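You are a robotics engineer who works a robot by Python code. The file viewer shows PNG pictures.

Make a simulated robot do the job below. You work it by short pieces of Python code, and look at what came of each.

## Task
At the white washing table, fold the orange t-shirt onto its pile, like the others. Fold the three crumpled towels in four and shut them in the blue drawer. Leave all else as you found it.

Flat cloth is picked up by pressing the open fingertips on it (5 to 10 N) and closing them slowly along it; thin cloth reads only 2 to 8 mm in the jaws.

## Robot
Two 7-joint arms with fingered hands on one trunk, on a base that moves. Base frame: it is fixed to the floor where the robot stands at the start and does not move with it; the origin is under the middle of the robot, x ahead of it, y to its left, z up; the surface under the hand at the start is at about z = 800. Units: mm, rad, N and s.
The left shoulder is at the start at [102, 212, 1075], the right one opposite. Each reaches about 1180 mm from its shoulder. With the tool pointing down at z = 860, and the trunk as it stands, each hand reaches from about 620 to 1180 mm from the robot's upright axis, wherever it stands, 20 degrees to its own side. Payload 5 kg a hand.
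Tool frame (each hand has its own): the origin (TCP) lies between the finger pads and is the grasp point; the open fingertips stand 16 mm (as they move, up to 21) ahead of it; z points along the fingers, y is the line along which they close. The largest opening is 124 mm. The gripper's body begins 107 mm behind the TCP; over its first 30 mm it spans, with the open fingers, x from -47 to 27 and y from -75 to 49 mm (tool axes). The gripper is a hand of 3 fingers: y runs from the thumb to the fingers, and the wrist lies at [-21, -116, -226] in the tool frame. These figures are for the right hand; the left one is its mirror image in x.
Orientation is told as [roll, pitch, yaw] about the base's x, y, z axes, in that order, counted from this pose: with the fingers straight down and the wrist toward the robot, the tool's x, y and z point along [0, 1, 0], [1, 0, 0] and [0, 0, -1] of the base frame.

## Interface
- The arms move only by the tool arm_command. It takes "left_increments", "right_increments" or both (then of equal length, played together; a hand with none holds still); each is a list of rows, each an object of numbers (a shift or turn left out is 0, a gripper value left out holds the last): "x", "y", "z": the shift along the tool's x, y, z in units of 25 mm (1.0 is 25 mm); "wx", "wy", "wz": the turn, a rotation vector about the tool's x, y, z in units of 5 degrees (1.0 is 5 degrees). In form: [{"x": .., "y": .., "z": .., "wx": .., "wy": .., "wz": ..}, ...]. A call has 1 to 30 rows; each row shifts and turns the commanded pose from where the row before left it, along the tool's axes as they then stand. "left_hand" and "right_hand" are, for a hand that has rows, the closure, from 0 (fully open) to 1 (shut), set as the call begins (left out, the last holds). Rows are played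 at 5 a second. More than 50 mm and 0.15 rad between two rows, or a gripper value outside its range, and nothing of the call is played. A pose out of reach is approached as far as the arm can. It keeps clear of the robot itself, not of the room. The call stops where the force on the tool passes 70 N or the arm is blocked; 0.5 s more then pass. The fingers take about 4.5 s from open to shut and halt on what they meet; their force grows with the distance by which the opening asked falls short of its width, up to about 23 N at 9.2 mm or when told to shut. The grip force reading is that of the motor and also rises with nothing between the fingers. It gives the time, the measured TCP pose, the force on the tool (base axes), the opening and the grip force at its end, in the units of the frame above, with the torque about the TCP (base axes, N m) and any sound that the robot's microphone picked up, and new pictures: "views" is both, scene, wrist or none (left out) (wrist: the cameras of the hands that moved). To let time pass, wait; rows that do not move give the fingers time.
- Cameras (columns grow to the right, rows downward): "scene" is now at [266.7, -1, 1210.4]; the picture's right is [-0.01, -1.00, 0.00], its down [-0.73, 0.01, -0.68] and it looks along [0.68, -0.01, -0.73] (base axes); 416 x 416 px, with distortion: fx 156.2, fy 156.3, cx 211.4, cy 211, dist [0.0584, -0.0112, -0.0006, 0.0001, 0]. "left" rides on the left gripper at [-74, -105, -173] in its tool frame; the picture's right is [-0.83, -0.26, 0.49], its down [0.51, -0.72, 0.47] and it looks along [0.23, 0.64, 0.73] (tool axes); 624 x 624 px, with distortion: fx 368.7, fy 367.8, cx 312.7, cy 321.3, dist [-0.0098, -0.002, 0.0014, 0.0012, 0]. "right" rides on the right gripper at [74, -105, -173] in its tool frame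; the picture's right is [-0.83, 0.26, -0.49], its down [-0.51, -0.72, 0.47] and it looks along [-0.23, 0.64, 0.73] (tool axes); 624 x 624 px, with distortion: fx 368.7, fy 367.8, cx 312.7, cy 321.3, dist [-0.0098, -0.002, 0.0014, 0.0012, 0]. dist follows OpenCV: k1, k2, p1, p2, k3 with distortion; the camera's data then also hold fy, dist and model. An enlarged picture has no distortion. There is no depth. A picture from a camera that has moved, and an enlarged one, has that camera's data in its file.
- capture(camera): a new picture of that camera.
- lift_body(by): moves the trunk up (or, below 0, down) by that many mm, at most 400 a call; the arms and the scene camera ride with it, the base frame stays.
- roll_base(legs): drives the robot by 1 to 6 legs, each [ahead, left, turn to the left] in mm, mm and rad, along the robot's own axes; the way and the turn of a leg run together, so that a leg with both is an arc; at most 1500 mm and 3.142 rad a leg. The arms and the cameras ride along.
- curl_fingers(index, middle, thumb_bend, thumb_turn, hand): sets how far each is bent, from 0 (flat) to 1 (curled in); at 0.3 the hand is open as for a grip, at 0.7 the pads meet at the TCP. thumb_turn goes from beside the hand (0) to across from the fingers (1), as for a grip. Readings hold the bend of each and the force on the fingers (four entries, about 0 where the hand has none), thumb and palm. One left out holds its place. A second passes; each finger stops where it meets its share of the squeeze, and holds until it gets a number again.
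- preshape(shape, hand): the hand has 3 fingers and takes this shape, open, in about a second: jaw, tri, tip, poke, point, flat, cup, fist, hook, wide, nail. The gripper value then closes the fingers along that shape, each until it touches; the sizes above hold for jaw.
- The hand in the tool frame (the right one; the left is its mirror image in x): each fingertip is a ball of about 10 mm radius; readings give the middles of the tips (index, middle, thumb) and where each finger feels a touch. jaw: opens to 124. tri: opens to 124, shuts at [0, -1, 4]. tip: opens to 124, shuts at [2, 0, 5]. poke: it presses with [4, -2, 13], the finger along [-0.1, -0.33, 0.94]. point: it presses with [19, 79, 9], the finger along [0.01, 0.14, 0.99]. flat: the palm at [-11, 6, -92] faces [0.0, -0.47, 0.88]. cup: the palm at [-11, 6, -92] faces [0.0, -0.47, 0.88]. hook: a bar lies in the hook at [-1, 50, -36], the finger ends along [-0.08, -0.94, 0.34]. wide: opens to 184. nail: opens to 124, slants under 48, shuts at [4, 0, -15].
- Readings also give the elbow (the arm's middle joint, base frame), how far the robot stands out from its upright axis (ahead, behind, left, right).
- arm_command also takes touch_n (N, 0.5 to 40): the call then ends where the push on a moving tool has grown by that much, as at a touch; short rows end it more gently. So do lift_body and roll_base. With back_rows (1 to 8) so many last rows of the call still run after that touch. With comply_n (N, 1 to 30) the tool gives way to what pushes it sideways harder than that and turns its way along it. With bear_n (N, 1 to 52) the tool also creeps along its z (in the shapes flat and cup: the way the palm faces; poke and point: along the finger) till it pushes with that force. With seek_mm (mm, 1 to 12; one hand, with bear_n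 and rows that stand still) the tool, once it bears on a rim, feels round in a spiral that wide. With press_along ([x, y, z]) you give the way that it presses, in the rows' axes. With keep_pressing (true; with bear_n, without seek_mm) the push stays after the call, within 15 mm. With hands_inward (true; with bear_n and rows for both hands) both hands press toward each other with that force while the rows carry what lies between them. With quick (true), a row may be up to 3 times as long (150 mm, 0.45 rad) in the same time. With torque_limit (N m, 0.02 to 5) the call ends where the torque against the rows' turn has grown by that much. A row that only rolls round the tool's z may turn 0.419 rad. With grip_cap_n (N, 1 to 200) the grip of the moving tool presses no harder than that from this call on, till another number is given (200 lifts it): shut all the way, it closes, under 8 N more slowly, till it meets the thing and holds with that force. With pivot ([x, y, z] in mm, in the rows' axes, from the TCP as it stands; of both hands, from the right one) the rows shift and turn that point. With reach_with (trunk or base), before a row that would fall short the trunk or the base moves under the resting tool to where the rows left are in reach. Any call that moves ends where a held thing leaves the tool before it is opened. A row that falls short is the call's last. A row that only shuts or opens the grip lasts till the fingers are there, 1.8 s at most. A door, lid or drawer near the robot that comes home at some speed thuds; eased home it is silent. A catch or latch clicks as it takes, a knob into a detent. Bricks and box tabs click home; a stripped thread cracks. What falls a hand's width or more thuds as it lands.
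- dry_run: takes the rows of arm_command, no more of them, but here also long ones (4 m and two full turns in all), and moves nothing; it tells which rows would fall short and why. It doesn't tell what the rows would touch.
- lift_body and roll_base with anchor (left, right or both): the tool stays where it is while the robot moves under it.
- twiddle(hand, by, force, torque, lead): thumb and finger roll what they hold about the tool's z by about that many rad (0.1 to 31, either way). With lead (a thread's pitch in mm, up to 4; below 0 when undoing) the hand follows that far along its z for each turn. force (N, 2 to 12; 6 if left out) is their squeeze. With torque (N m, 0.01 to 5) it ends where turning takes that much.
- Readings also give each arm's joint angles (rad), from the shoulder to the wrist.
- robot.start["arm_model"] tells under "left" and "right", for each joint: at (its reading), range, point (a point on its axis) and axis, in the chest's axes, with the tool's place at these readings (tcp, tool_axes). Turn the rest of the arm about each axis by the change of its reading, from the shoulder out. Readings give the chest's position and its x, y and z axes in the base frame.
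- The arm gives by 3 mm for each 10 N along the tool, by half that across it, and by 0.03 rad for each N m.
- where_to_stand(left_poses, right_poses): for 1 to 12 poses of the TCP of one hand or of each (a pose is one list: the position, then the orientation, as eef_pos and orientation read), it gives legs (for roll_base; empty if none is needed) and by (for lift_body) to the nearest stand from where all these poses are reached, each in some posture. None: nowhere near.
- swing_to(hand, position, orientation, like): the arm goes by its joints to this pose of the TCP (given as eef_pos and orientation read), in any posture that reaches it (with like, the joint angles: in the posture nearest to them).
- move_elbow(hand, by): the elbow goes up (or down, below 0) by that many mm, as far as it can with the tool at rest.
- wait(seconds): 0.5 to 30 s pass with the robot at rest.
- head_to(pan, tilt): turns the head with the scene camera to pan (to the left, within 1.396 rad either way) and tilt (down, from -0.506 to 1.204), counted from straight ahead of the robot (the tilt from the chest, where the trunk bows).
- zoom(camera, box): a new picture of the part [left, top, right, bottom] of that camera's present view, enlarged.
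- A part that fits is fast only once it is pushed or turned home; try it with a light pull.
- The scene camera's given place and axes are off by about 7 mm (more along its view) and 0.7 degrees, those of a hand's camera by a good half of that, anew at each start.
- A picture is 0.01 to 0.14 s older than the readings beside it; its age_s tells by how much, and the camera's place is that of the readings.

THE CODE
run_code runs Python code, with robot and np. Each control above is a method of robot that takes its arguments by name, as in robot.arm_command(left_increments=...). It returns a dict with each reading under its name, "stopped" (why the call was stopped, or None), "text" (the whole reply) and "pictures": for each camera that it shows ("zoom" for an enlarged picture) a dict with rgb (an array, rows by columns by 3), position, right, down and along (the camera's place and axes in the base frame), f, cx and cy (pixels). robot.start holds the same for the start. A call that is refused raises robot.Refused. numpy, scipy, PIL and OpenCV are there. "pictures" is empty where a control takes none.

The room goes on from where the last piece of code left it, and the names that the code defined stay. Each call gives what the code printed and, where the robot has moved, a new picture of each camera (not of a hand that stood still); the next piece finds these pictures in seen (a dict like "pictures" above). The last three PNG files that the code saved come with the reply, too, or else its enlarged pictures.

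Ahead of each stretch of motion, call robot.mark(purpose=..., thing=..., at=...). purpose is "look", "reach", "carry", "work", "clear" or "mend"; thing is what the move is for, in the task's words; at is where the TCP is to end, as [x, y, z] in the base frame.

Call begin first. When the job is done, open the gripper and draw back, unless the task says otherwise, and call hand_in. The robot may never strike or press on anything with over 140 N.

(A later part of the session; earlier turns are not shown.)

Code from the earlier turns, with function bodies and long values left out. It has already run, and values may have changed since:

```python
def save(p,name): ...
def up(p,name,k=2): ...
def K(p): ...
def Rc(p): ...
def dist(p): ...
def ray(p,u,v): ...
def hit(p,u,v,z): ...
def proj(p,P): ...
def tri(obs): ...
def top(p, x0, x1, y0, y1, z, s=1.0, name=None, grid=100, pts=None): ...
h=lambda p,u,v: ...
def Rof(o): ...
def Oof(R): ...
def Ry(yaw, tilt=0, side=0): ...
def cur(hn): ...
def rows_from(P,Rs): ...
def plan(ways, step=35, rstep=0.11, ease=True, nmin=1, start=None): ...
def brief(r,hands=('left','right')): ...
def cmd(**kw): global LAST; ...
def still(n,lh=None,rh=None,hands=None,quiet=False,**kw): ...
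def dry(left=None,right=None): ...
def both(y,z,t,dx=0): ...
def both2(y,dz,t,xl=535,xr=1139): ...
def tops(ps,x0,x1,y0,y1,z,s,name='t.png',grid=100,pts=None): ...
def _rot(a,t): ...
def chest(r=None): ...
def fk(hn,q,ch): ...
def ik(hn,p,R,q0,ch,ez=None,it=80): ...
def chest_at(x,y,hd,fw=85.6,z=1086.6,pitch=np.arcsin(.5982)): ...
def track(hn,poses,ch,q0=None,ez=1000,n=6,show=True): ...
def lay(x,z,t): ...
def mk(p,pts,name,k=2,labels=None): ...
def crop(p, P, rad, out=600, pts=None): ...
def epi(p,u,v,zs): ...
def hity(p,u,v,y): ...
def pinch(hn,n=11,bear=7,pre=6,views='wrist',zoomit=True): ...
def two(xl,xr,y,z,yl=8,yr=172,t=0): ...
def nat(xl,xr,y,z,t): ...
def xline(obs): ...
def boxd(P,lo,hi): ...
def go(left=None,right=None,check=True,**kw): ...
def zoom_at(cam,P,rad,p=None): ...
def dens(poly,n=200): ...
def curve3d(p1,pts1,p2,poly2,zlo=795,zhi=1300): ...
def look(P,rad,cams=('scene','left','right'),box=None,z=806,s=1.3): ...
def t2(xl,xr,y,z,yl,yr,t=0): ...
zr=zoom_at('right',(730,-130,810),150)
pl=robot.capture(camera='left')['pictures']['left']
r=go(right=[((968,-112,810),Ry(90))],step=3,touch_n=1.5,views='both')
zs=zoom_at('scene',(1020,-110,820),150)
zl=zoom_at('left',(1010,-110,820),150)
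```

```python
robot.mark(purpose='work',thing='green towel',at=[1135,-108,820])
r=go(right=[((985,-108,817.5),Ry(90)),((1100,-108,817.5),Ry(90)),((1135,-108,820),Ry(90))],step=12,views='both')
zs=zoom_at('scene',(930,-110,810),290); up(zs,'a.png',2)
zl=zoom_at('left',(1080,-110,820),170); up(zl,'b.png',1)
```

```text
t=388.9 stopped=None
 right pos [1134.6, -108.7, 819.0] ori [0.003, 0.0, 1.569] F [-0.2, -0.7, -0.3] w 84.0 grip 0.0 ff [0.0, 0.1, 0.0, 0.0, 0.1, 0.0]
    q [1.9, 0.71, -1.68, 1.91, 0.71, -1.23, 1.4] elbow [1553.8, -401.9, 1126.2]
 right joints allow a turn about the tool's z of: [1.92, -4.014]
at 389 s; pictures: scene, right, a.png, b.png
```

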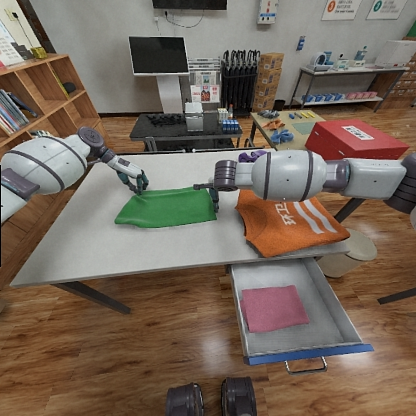

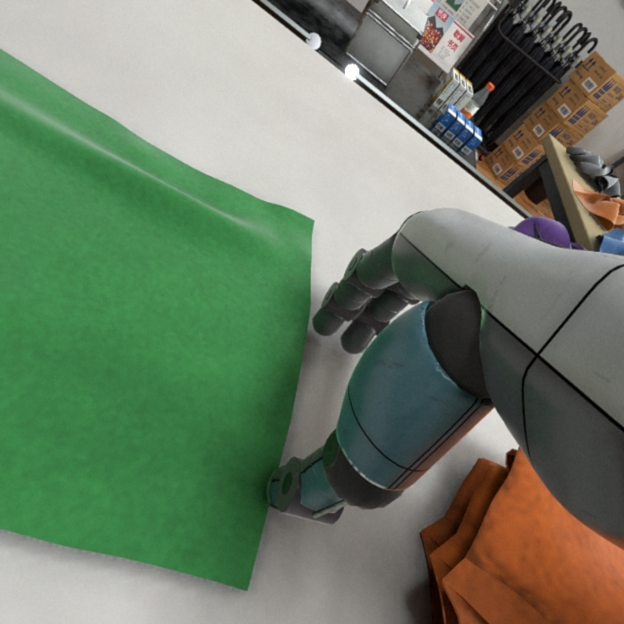

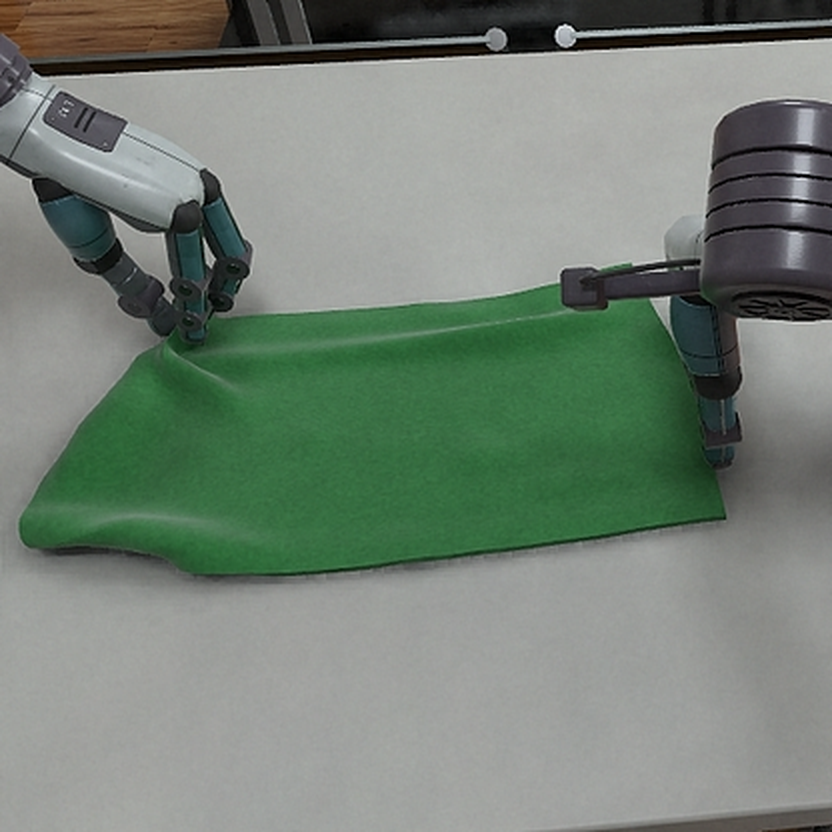

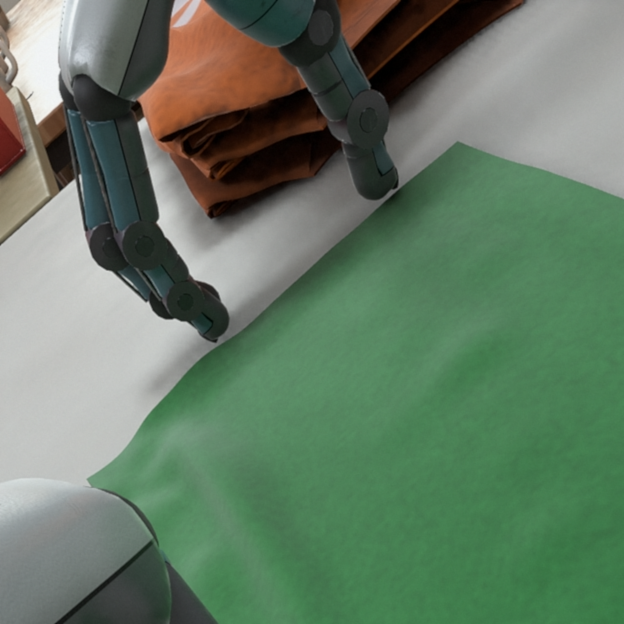

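```python
ps=look((900,-110,810),290,box=(620,1200,-300,100),z=803,s=1.4)
zl=zoom_at('left',(760,-20,820),70); up(zl,'b.png',1)
```

```text
at 389 s; pictures: z1.png, t.png, b.png
```

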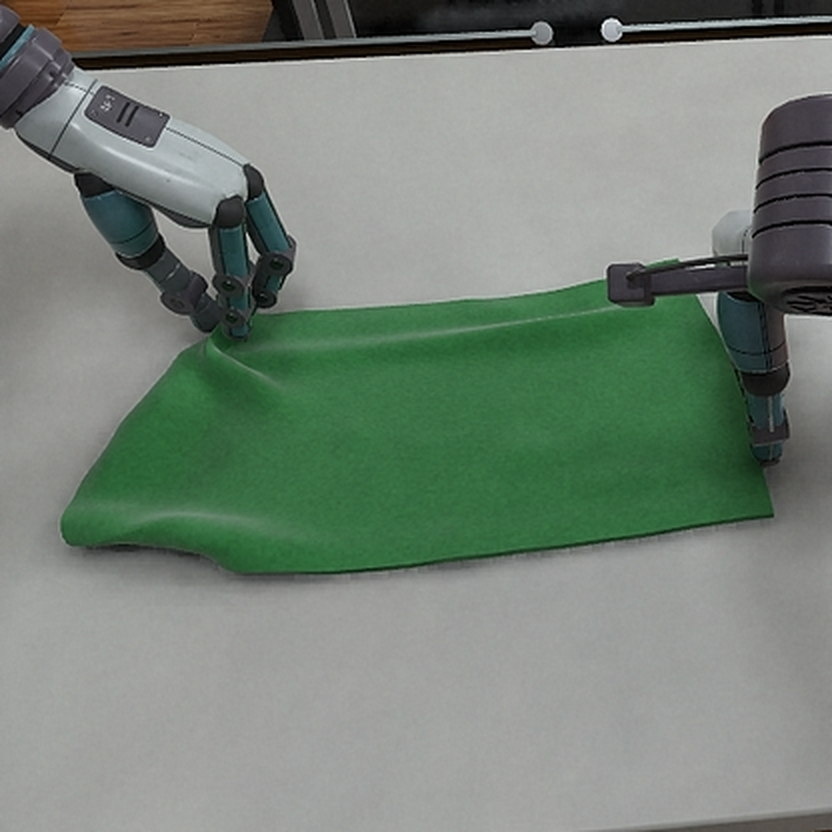

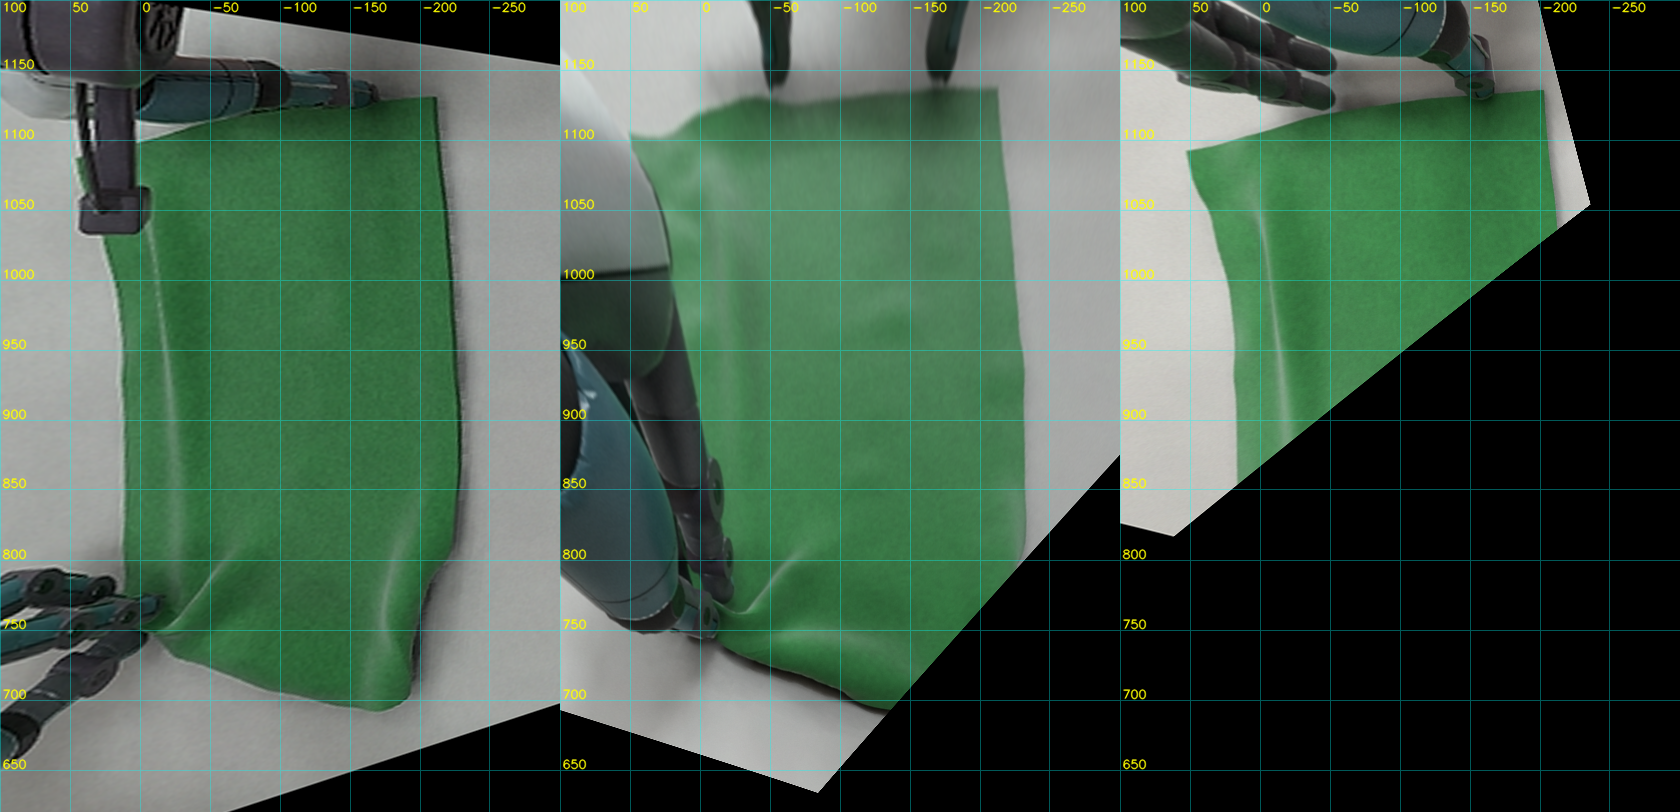

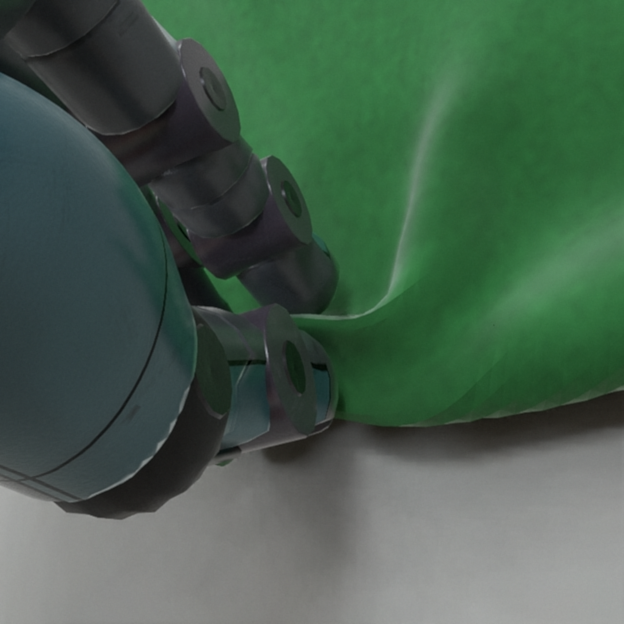

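```python
robot.mark(purpose='work',thing='green towel',at=[762,-8,925])
r=go(left=[((762,-8,925),Ry(-4))],right=[((1118,-97,838),Ry(93)),((1088,-82,840),Ry(97))],rh=0.58,step=20,views='both')
zs=zoom_at('scene',(760,-90,850),190); up(zs,'a.png',2)
zr=zoom_at('right',(760,-60,850),190); up(zr,'b.png',1)
```

```text
Traceback (most recent call last):
  File "code101", line 2, in <module>
    r=go(left=[((762,-8,925),Ry(-4))],right=[((1118,-97,838),Ry(93)),((1088,-82,840),Ry(97))],rh=0.58,step=20,views='both')
  File "code70", line 14, in go
    pl=plan(ways,max(kw.get('step',35),25),kw.get('rstep',0.11),False,1); a={}
  File "code12", line 39, in plan
    Rr=Slerp(T,Rot.from_matrix(np.array(Rs)))(t).as_matrix()
       ~~~~~^^^^^^^^^^^^^^^^^^^^^^^^^^^^^^^^^
ValueError: Expected number of rotations to be equal to number of timestamps given, got 3 rotations and 2 timestamps.
at 389 s; pictures: none, as the robot has not moved
```

```python
robot.mark(purpose='work',thing='green towel',at=[762,-8,925])
r=go(left=[((764,-10,878),Ry(-4)),((762,-8,925),Ry(-4))],right=[((1118,-97,836),Ry(93)),((1088,-82,838),Ry(97))],rh=0.58,step=20,views='both')
zs=zoom_at('scene',(760,-90,850),190); up(zs,'a.png',2)
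zr=zoom_at('right',(760,-60,850),190); up(zr,'b.png',1)
```

```text
t=390.7 stopped=None
 left pos [761.5, -7.7, 924.5] ori [0.0, -0.002, -0.072] F [-0.6, 0.4, -0.7] w 0.0 grip 23.2 ff [0.0, 0.0, 0.0, 0.1, 0.1, 0.0]
    q [1.83, 0.72, -1.16, 1.06, 1.91, -1.53, -1.34] elbow [557.1, -410.0, 1114.1]
 right pos [1088.3, -81.4, 838.9] ori [-0.005, 0.002, 1.691] F [0.1, -0.4, 0.0] w 52.9 grip 0.1 ff [0.0, 0.0, 0.0, 0.0, 0.0, 0.1]
    q [1.94, 0.62, -1.67, 1.82, 0.78, -1.18, 1.27] elbow [1518.9, -375.8, 1136.0]
 left joints allow a turn about the tool's z of: [1.571, -4.189] | right joints allow a turn about the tool's z of: [2.094, -3.665]
at 391 s; pictures: scene, right, left, a.png, b.png
```

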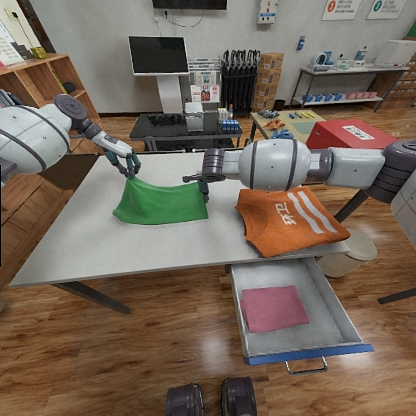

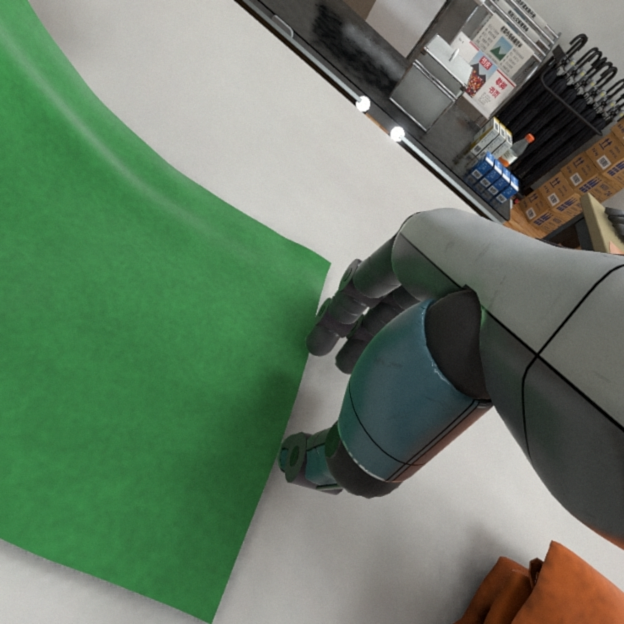

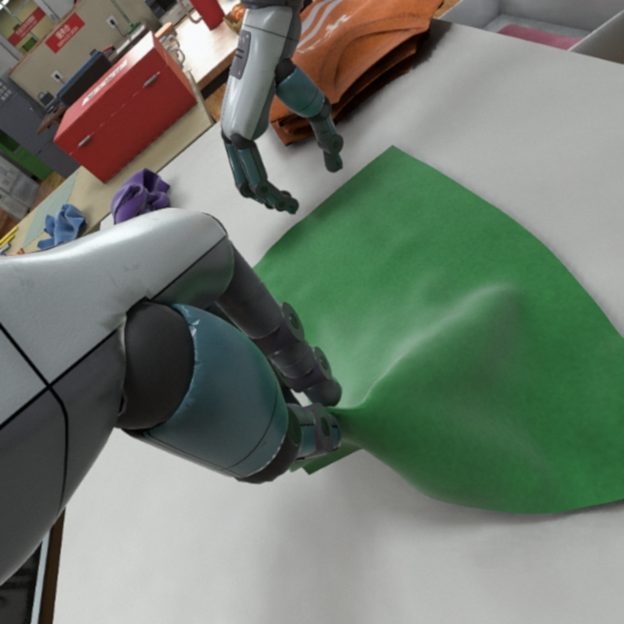

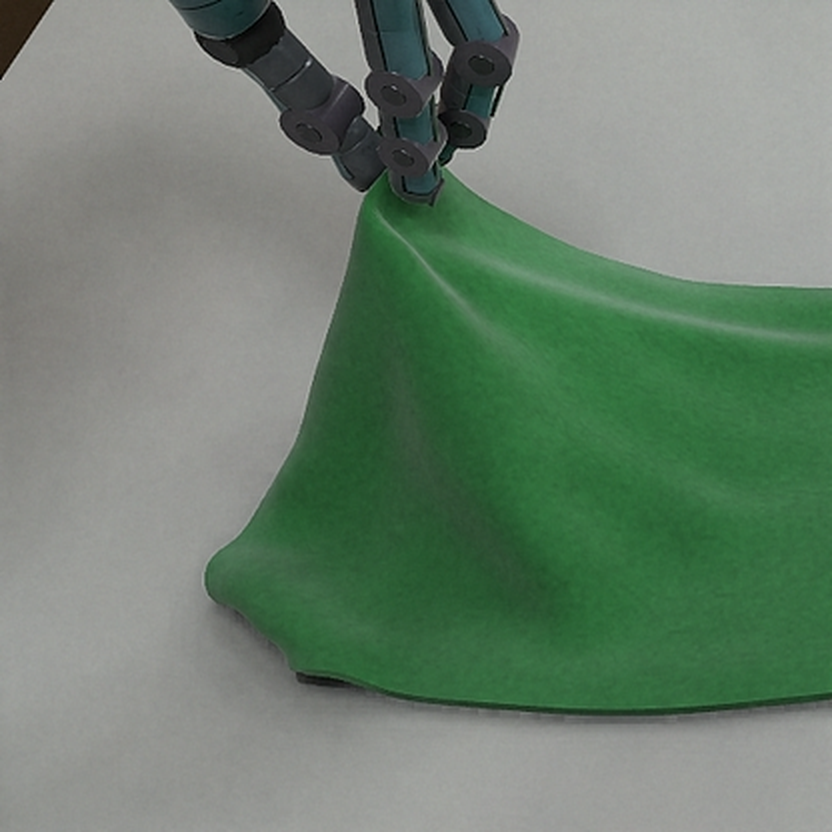

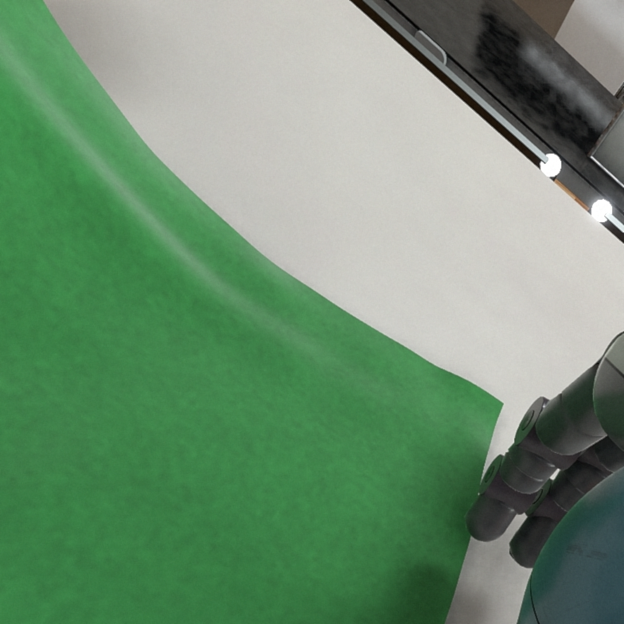

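```python
ps=look((900,-110,810),290,box=(620,1200,-300,100),z=803,s=1.4)
zl=robot.zoom(camera='left',box=[240,380,420,560])['pictures']['zoom']; up(zl,'b.png',1)
for z in (803,820,840,860): print(z, hit(ps['left'],308,472,z))
```

```text
803 [774.01570374  62.22340129 803.        ]
820 [766.96517021  54.34033596 820.        ]
840 [758.67042489  45.06614144 840.        ]
860 [750.37567956  35.79194693 860.        ]
at 391 s; pictures: z1.png, t.png, b.png
```

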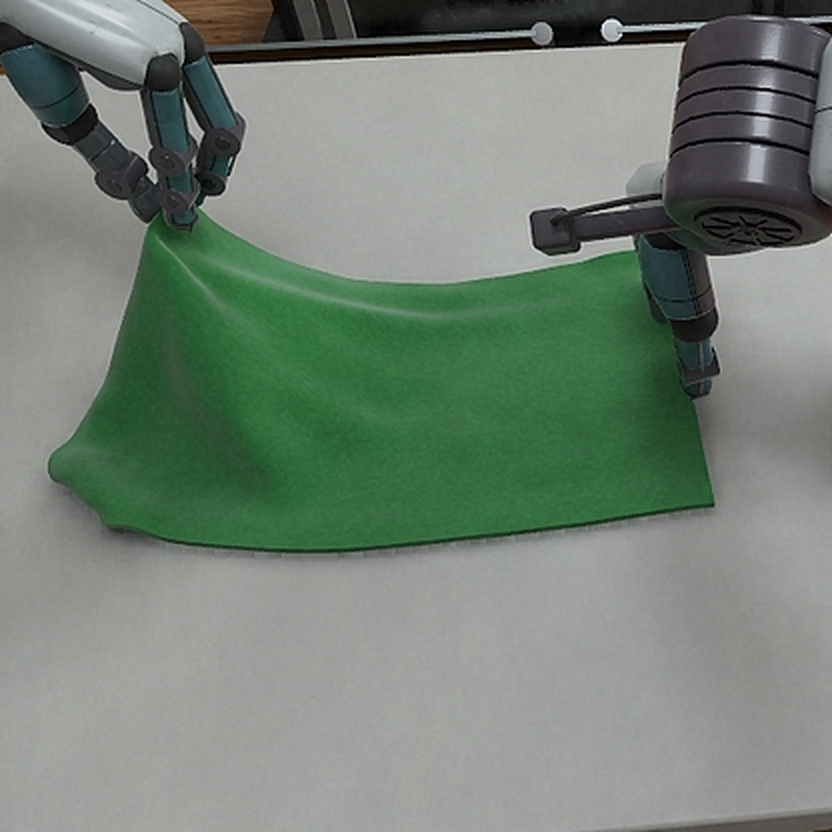

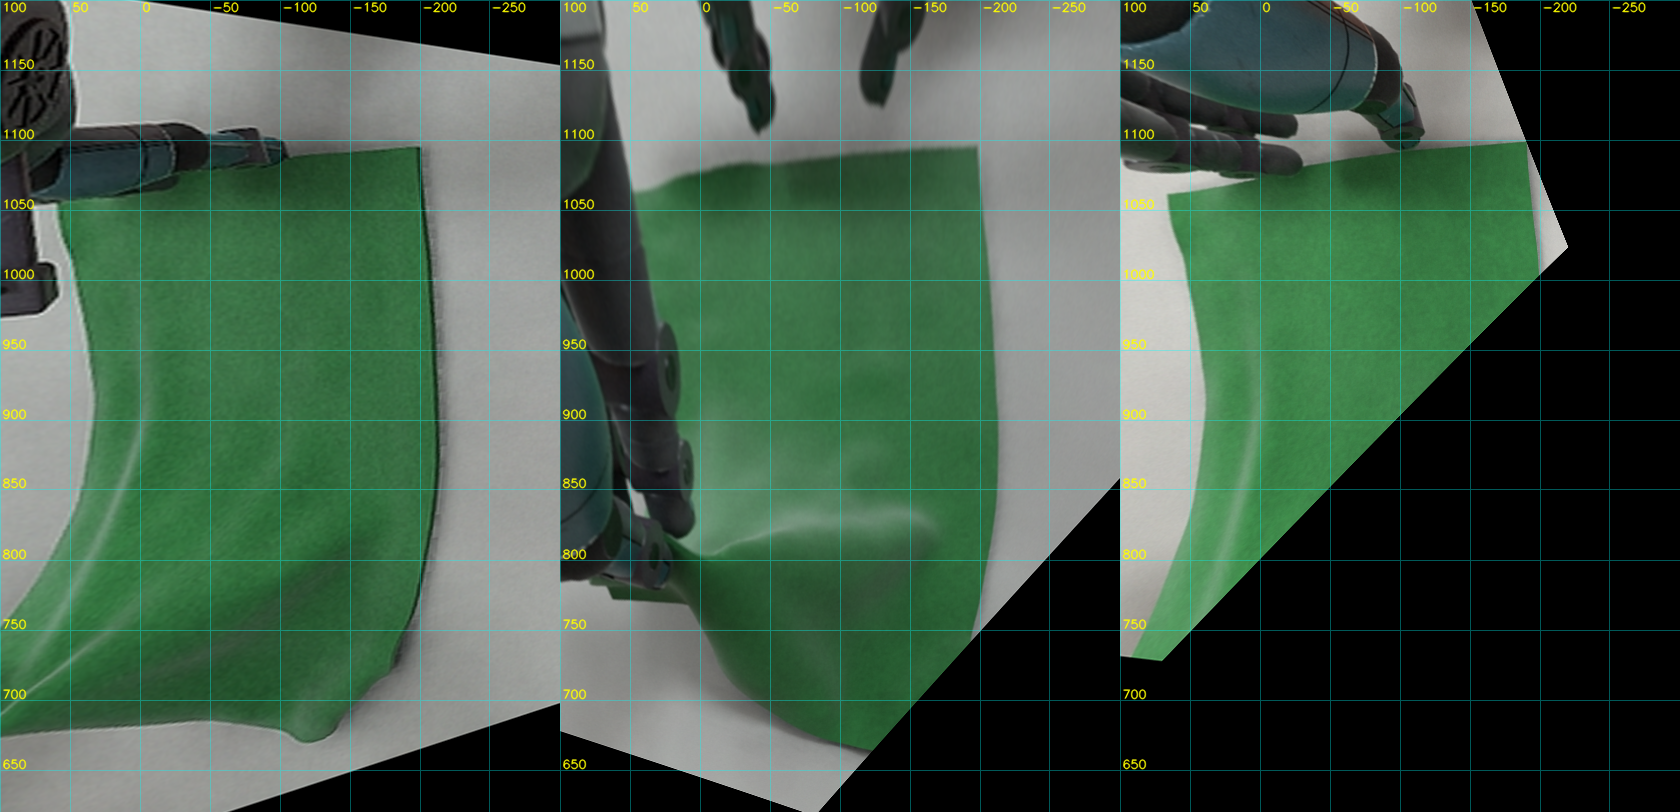

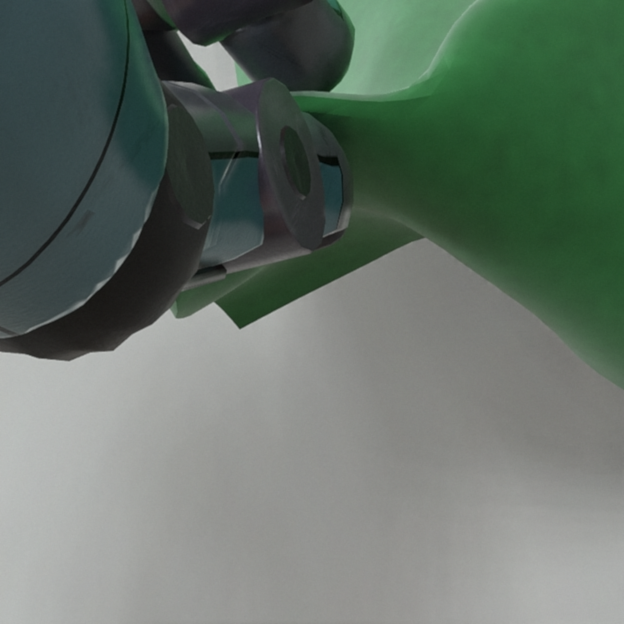

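```python
robot.mark(purpose='reach',thing='green towel',at=[1052,-68,816])
r=go(right=[((1056,-69,832),Ry(98)),((1052,-68,819),Ry(98))],step=14)
r=pinch('right')
```

```text
t=392.7 stopped=None
 right pos [1051.6, -68.6, 818.6] ori [0.0, -0.007, 1.719] F [-0.3, -0.4, -0.2] w 52.9 grip 0.0 ff [0.1, 0.0, 0.0, 0.0, 0.0, 0.0]
    q [1.92, 0.55, -1.67, 1.75, 0.76, -1.14, 1.27] elbow [1487.9, -360.9, 1121.8]
 right joints allow a turn about the tool's z of: [2.094, -3.665]
t=394.0 stopped=None
 right pos [1051.8, -68.6, 815.0] ori [0.0, -0.007, 1.717] F [0.1, -0.6, 7.5] w 52.7 grip 0.1 ff [0.1, 0.1, 0.1, 0.0, 0.0, 0.1]
    q [1.91, 0.55, -1.67, 1.74, 0.75, -1.14, 1.27] elbow [1487.0, -361.0, 1119.0]
 right joints allow a turn about the tool's z of: [2.094, -3.665]
t=399.0 stopped=None
 right pos [1050.7, -68.1, 815.7] ori [0.004, -0.009, 1.717] F [-1.9, -0.2, 7.2] w 0.0 grip 23.5 ff [0.1, 0.1, 0.0, 0.0, 0.1, 0.0]
    q [1.91, 0.55, -1.67, 1.74, 0.75, -1.14, 1.27] elbow [1487.0, -361.0, 1118.1]
 right joints allow a turn about the tool's z of: [2.094, -3.665]
at 399 s; pictures: scene, right, p_right.png
```

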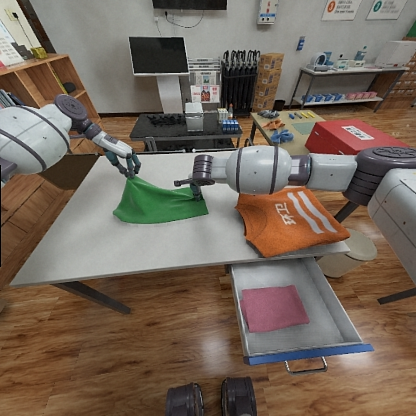

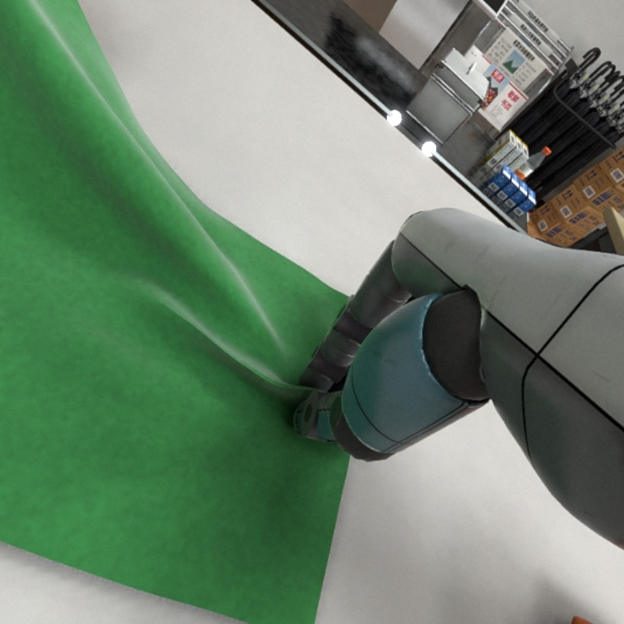

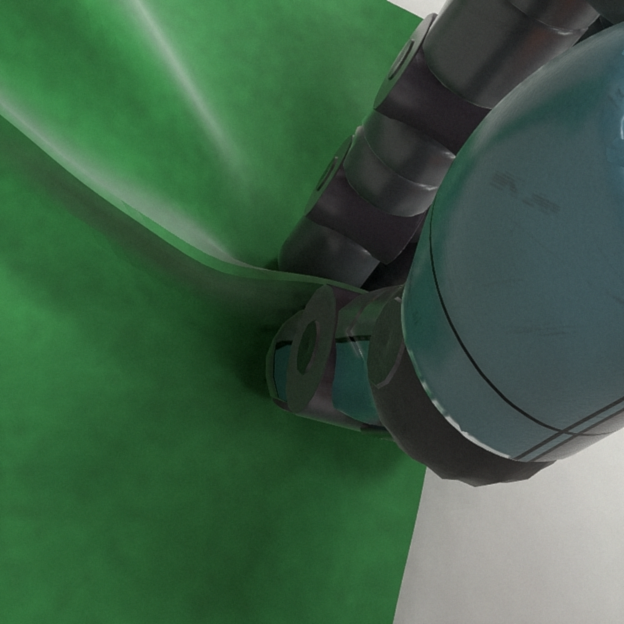

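```python
robot.mark(purpose='work',thing='green towel',at=[850,-8,840])
r=go(left=[((768,-8,895),Ry(-4)),((806,-8,864),Ry(-4)),((850,-8,840),Ry(-4))],
     right=[((1060,-72,824),Ry(98)),((1099,-82,825),Ry(95)),((1143,-92,825),Ry(92))],step=14,views='both')
ps=look((950,-90,810),290,box=(660,1240,-290,130),z=803,s=1.35)
```

```text
t=401.9 stopped=None
 left pos [850.2, -7.0, 839.2] ori [0.0, -0.002, -0.072] F [-0.6, 0.6, 0.1] w 0.0 grip 22.8 ff [0.0, 0.0, 0.0, 0.0, 0.1, 0.0]
    q [1.73, 0.62, -1.18, 1.09, 1.85, -1.39, -1.29] elbow [593.8, -397.0, 1069.0]
 right pos [1143.3, -92.2, 822.4] ori [-0.004, 0.002, 1.603] F [-0.5, -0.5, -0.1] w 0.0 grip 23.1 ff [0.0, 0.0, 0.0, 0.0, 0.0, 0.0]
    q [1.91, 0.72, -1.67, 1.87, 0.74, -1.19, 1.33] elbow [1557.0, -403.2, 1127.0]
 left joints allow a turn about the tool's z of: [1.745, -4.014] | right joints allow a turn about the tool's z of: [1.92, -3.84]
at 402 s; pictures: scene, right, left, z1.png, t.png
```

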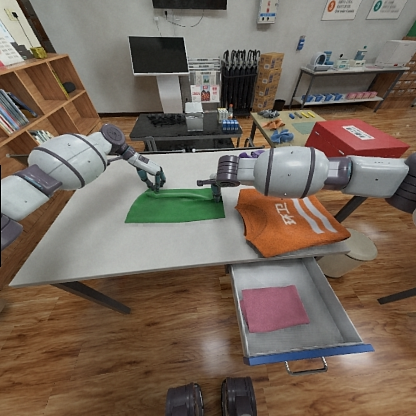

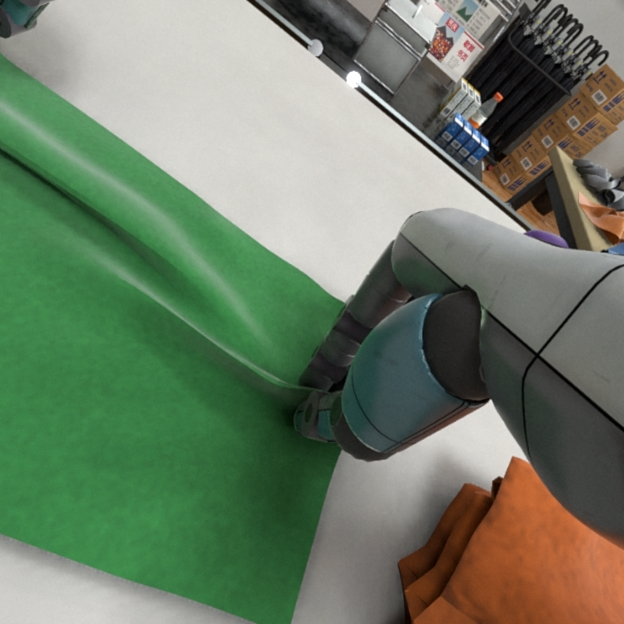

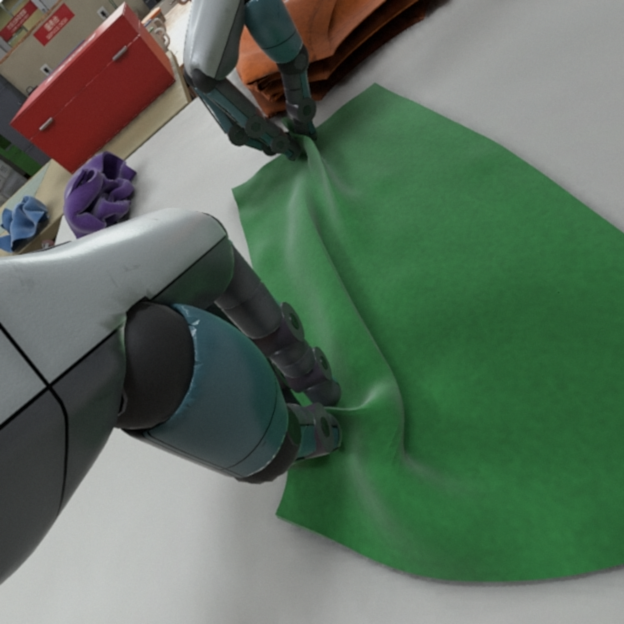

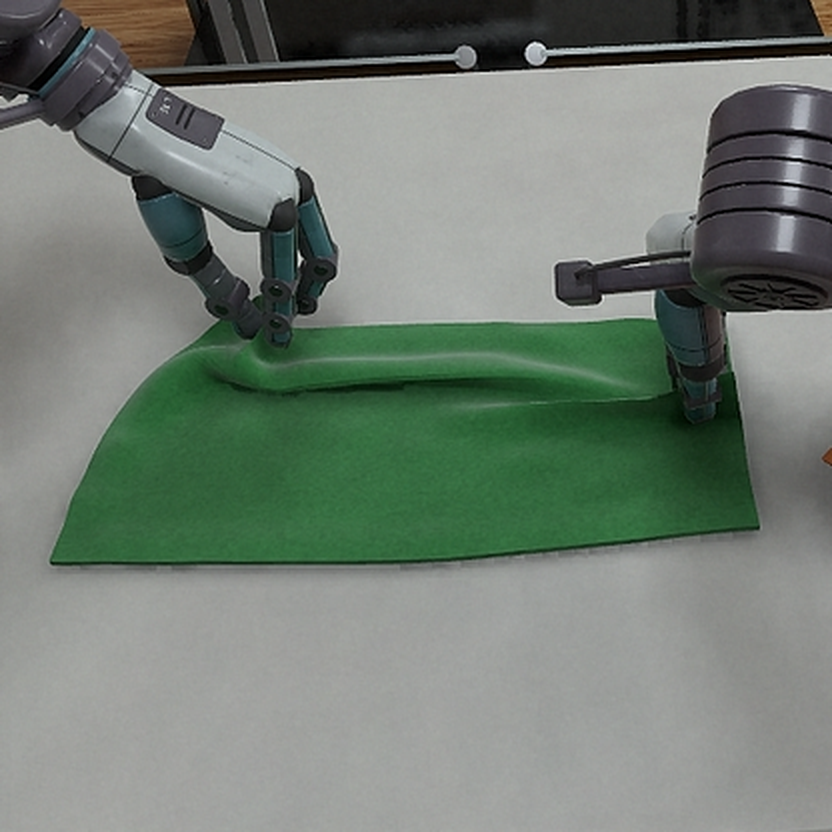

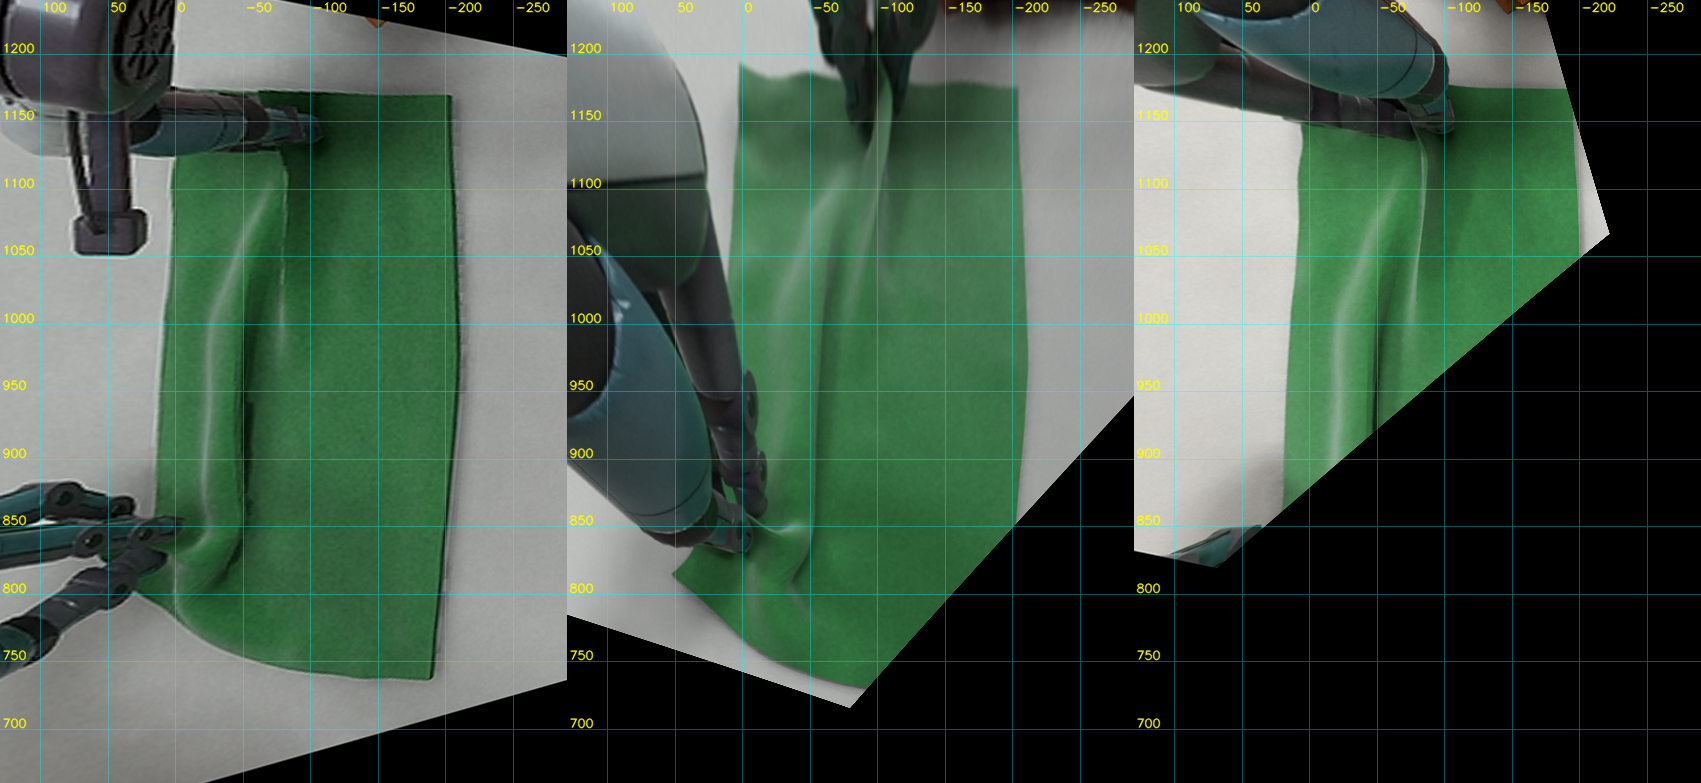

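```python
robot.mark(purpose='work',thing='green towel',at=[843,32,832])
r=go(left=[((843,32,832),Ry(-2))],step=12)
robot.mark(purpose='reach',thing='green towel',at=[780,-62,850])
r=go(left=[((841,33,838),Ry(-2))],lh=0.58,nmin=5,quiet=True)
r=go(left=[((825,15,872),Ry(20)),((785,-50,868),Ry(75)),((778,-62,856),Ry(88))],step=22,rstep=0.13,views='both')
ps=look((950,-90,810),290,box=(660,1240,-290,130),z=803,s=1.35)
```

```text
t=403.6 stopped=None
 left pos [842.8, 31.0, 832.1] ori [-0.004, 0.004, -0.035] F [-0.2, 0.0, -0.3] w 0.0 grip 23.4 ff [0.1, 0.0, 0.1, 0.0, 0.1, 0.0]
    q [1.77, 0.54, -1.19, 0.9, 1.86, -1.4, -1.36] elbow [628.0, -373.8, 1077.0]
 left joints allow a turn about the tool's z of: [0.698, -4.189]
t=409.2 stopped=None
 left pos [778.0, -61.9, 855.7] ori [-0.007, -0.007, 1.532] F [-0.5, 0.3, -0.3] w 52.7 grip 0.1 ff [0.1, 0.1, 0.0, 0.1, 0.0, 0.0]
    q [1.68, 1.0, -1.29, 1.82, 0.86, -1.09, 0.87] elbow [463.1, -515.1, 1094.0]
 left joints allow a turn about the tool's z of: [3.491, -2.269]
at 409 s; pictures: scene, left, z1.png, t.png
```

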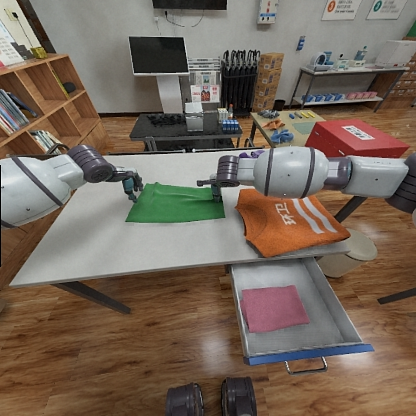

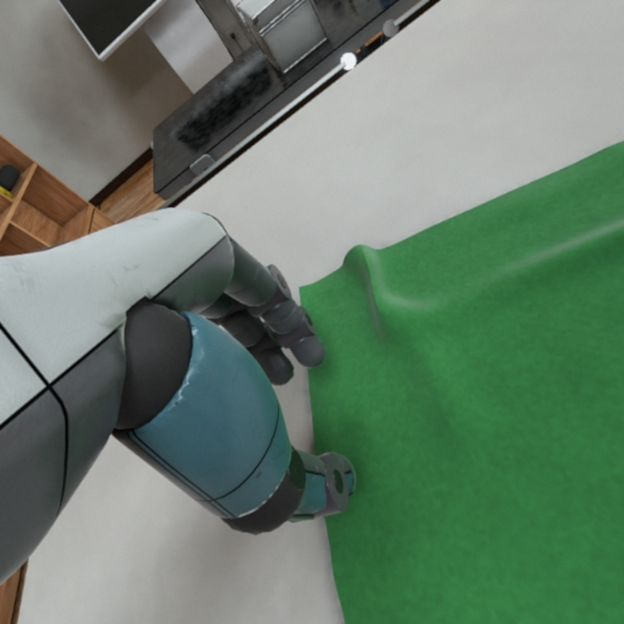

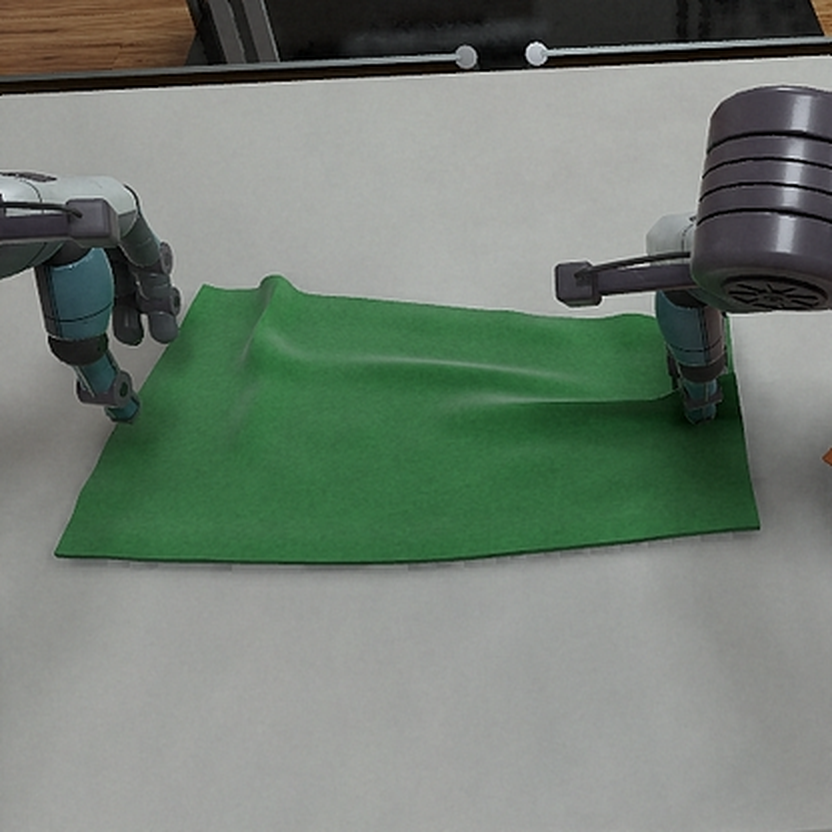

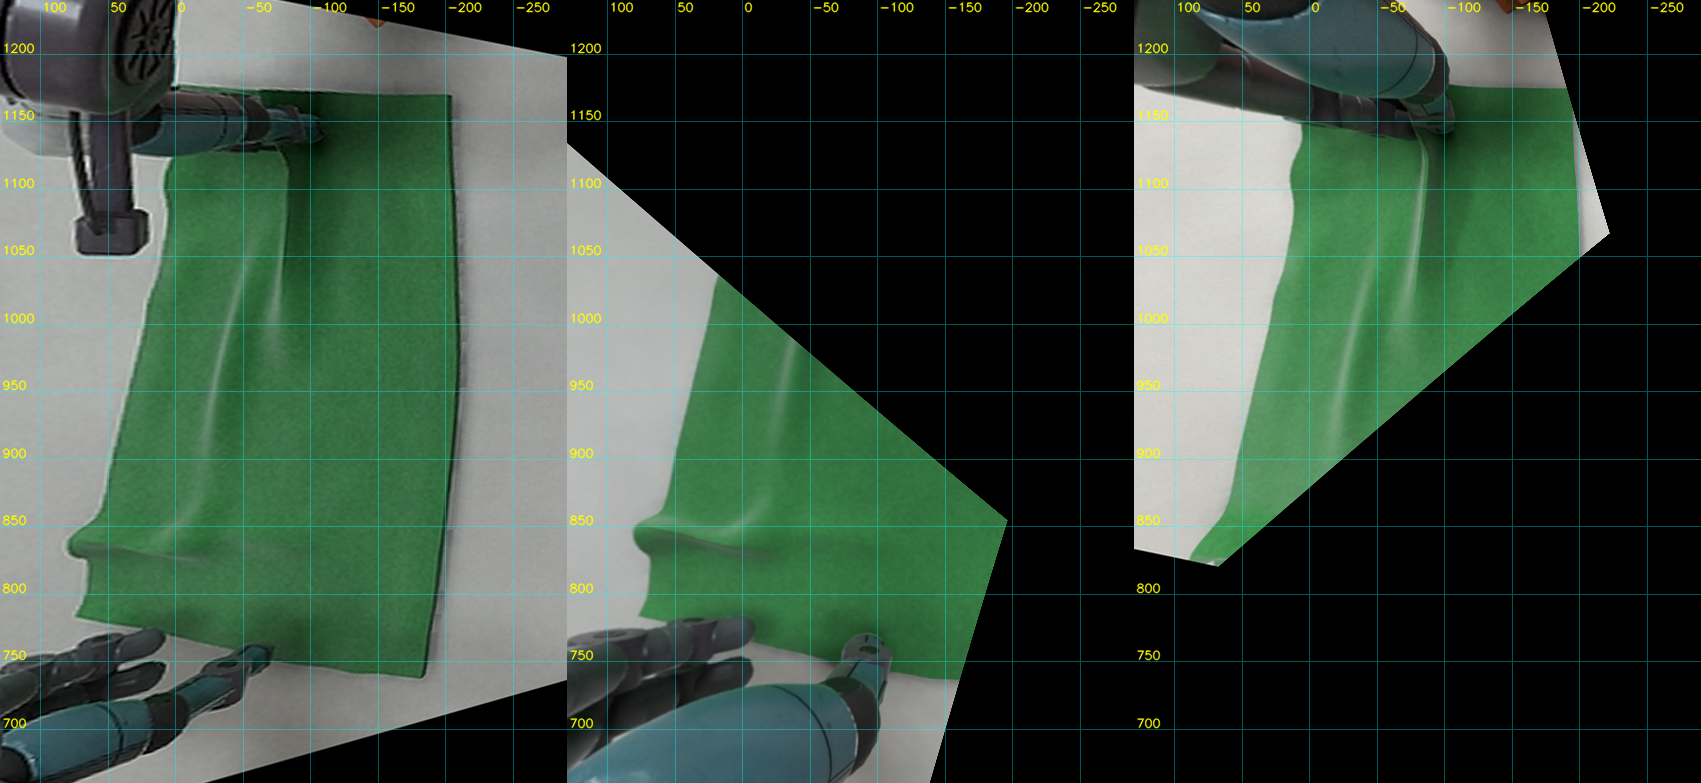

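```python
robot.mark(purpose='reach',thing='green towel',at=[787,-61,821])
r=go(left=[((787,-61,825),Ry(82))],step=14)
r=pinch('left')
ps=look((950,-90,810),290,box=(660,1240,-290,130),z=803,s=1.35)
```

```text
t=410.6 stopped=None
 left pos [786.8, -61.3, 824.5] ori [0.004, 0.002, 1.433] F [-0.5, 0.6, -0.3] w 52.7 grip 0.2 ff [0.0, 0.0, 0.0, 0.0, 0.1, 0.0]
    q [1.65, 0.98, -1.3, 1.78, 0.88, -1.02, 0.77] elbow [468.0, -513.0, 1083.2]
 left joints allow a turn about the tool's z of: [3.316, -2.443]
t=412.0 stopped=None
 left pos [787.0, -60.8, 820.1] ori [0.004, -0.005, 1.433] F [-0.9, 0.0, 7.0] w 52.1 grip 0.1 ff [0.1, 0.0, 0.0, 0.1, 0.1, 0.1]
    q [1.64, 0.98, -1.3, 1.78, 0.87, -1.01, 0.77] elbow [469.0, -512.9, 1080.1]
 left joints allow a turn about the tool's z of: [3.316, -2.443]
t=417.0 stopped=None
 left pos [787.1, -60.9, 820.4] ori [0.002, -0.002, 1.431] F [1.0, -0.3, 6.9] w 0.0 grip 23.0 ff [0.0, 0.0, 0.1, 0.1, 0.0, 0.1]
    q [1.64, 0.98, -1.3, 1.78, 0.87, -1.01, 0.77] elbow [469.0, -512.9, 1080.1]
 left joints allow a turn about the tool's z of: [3.316, -2.443]
at 417 s; pictures: scene, left, p_left.png, z1.png, t.png
```

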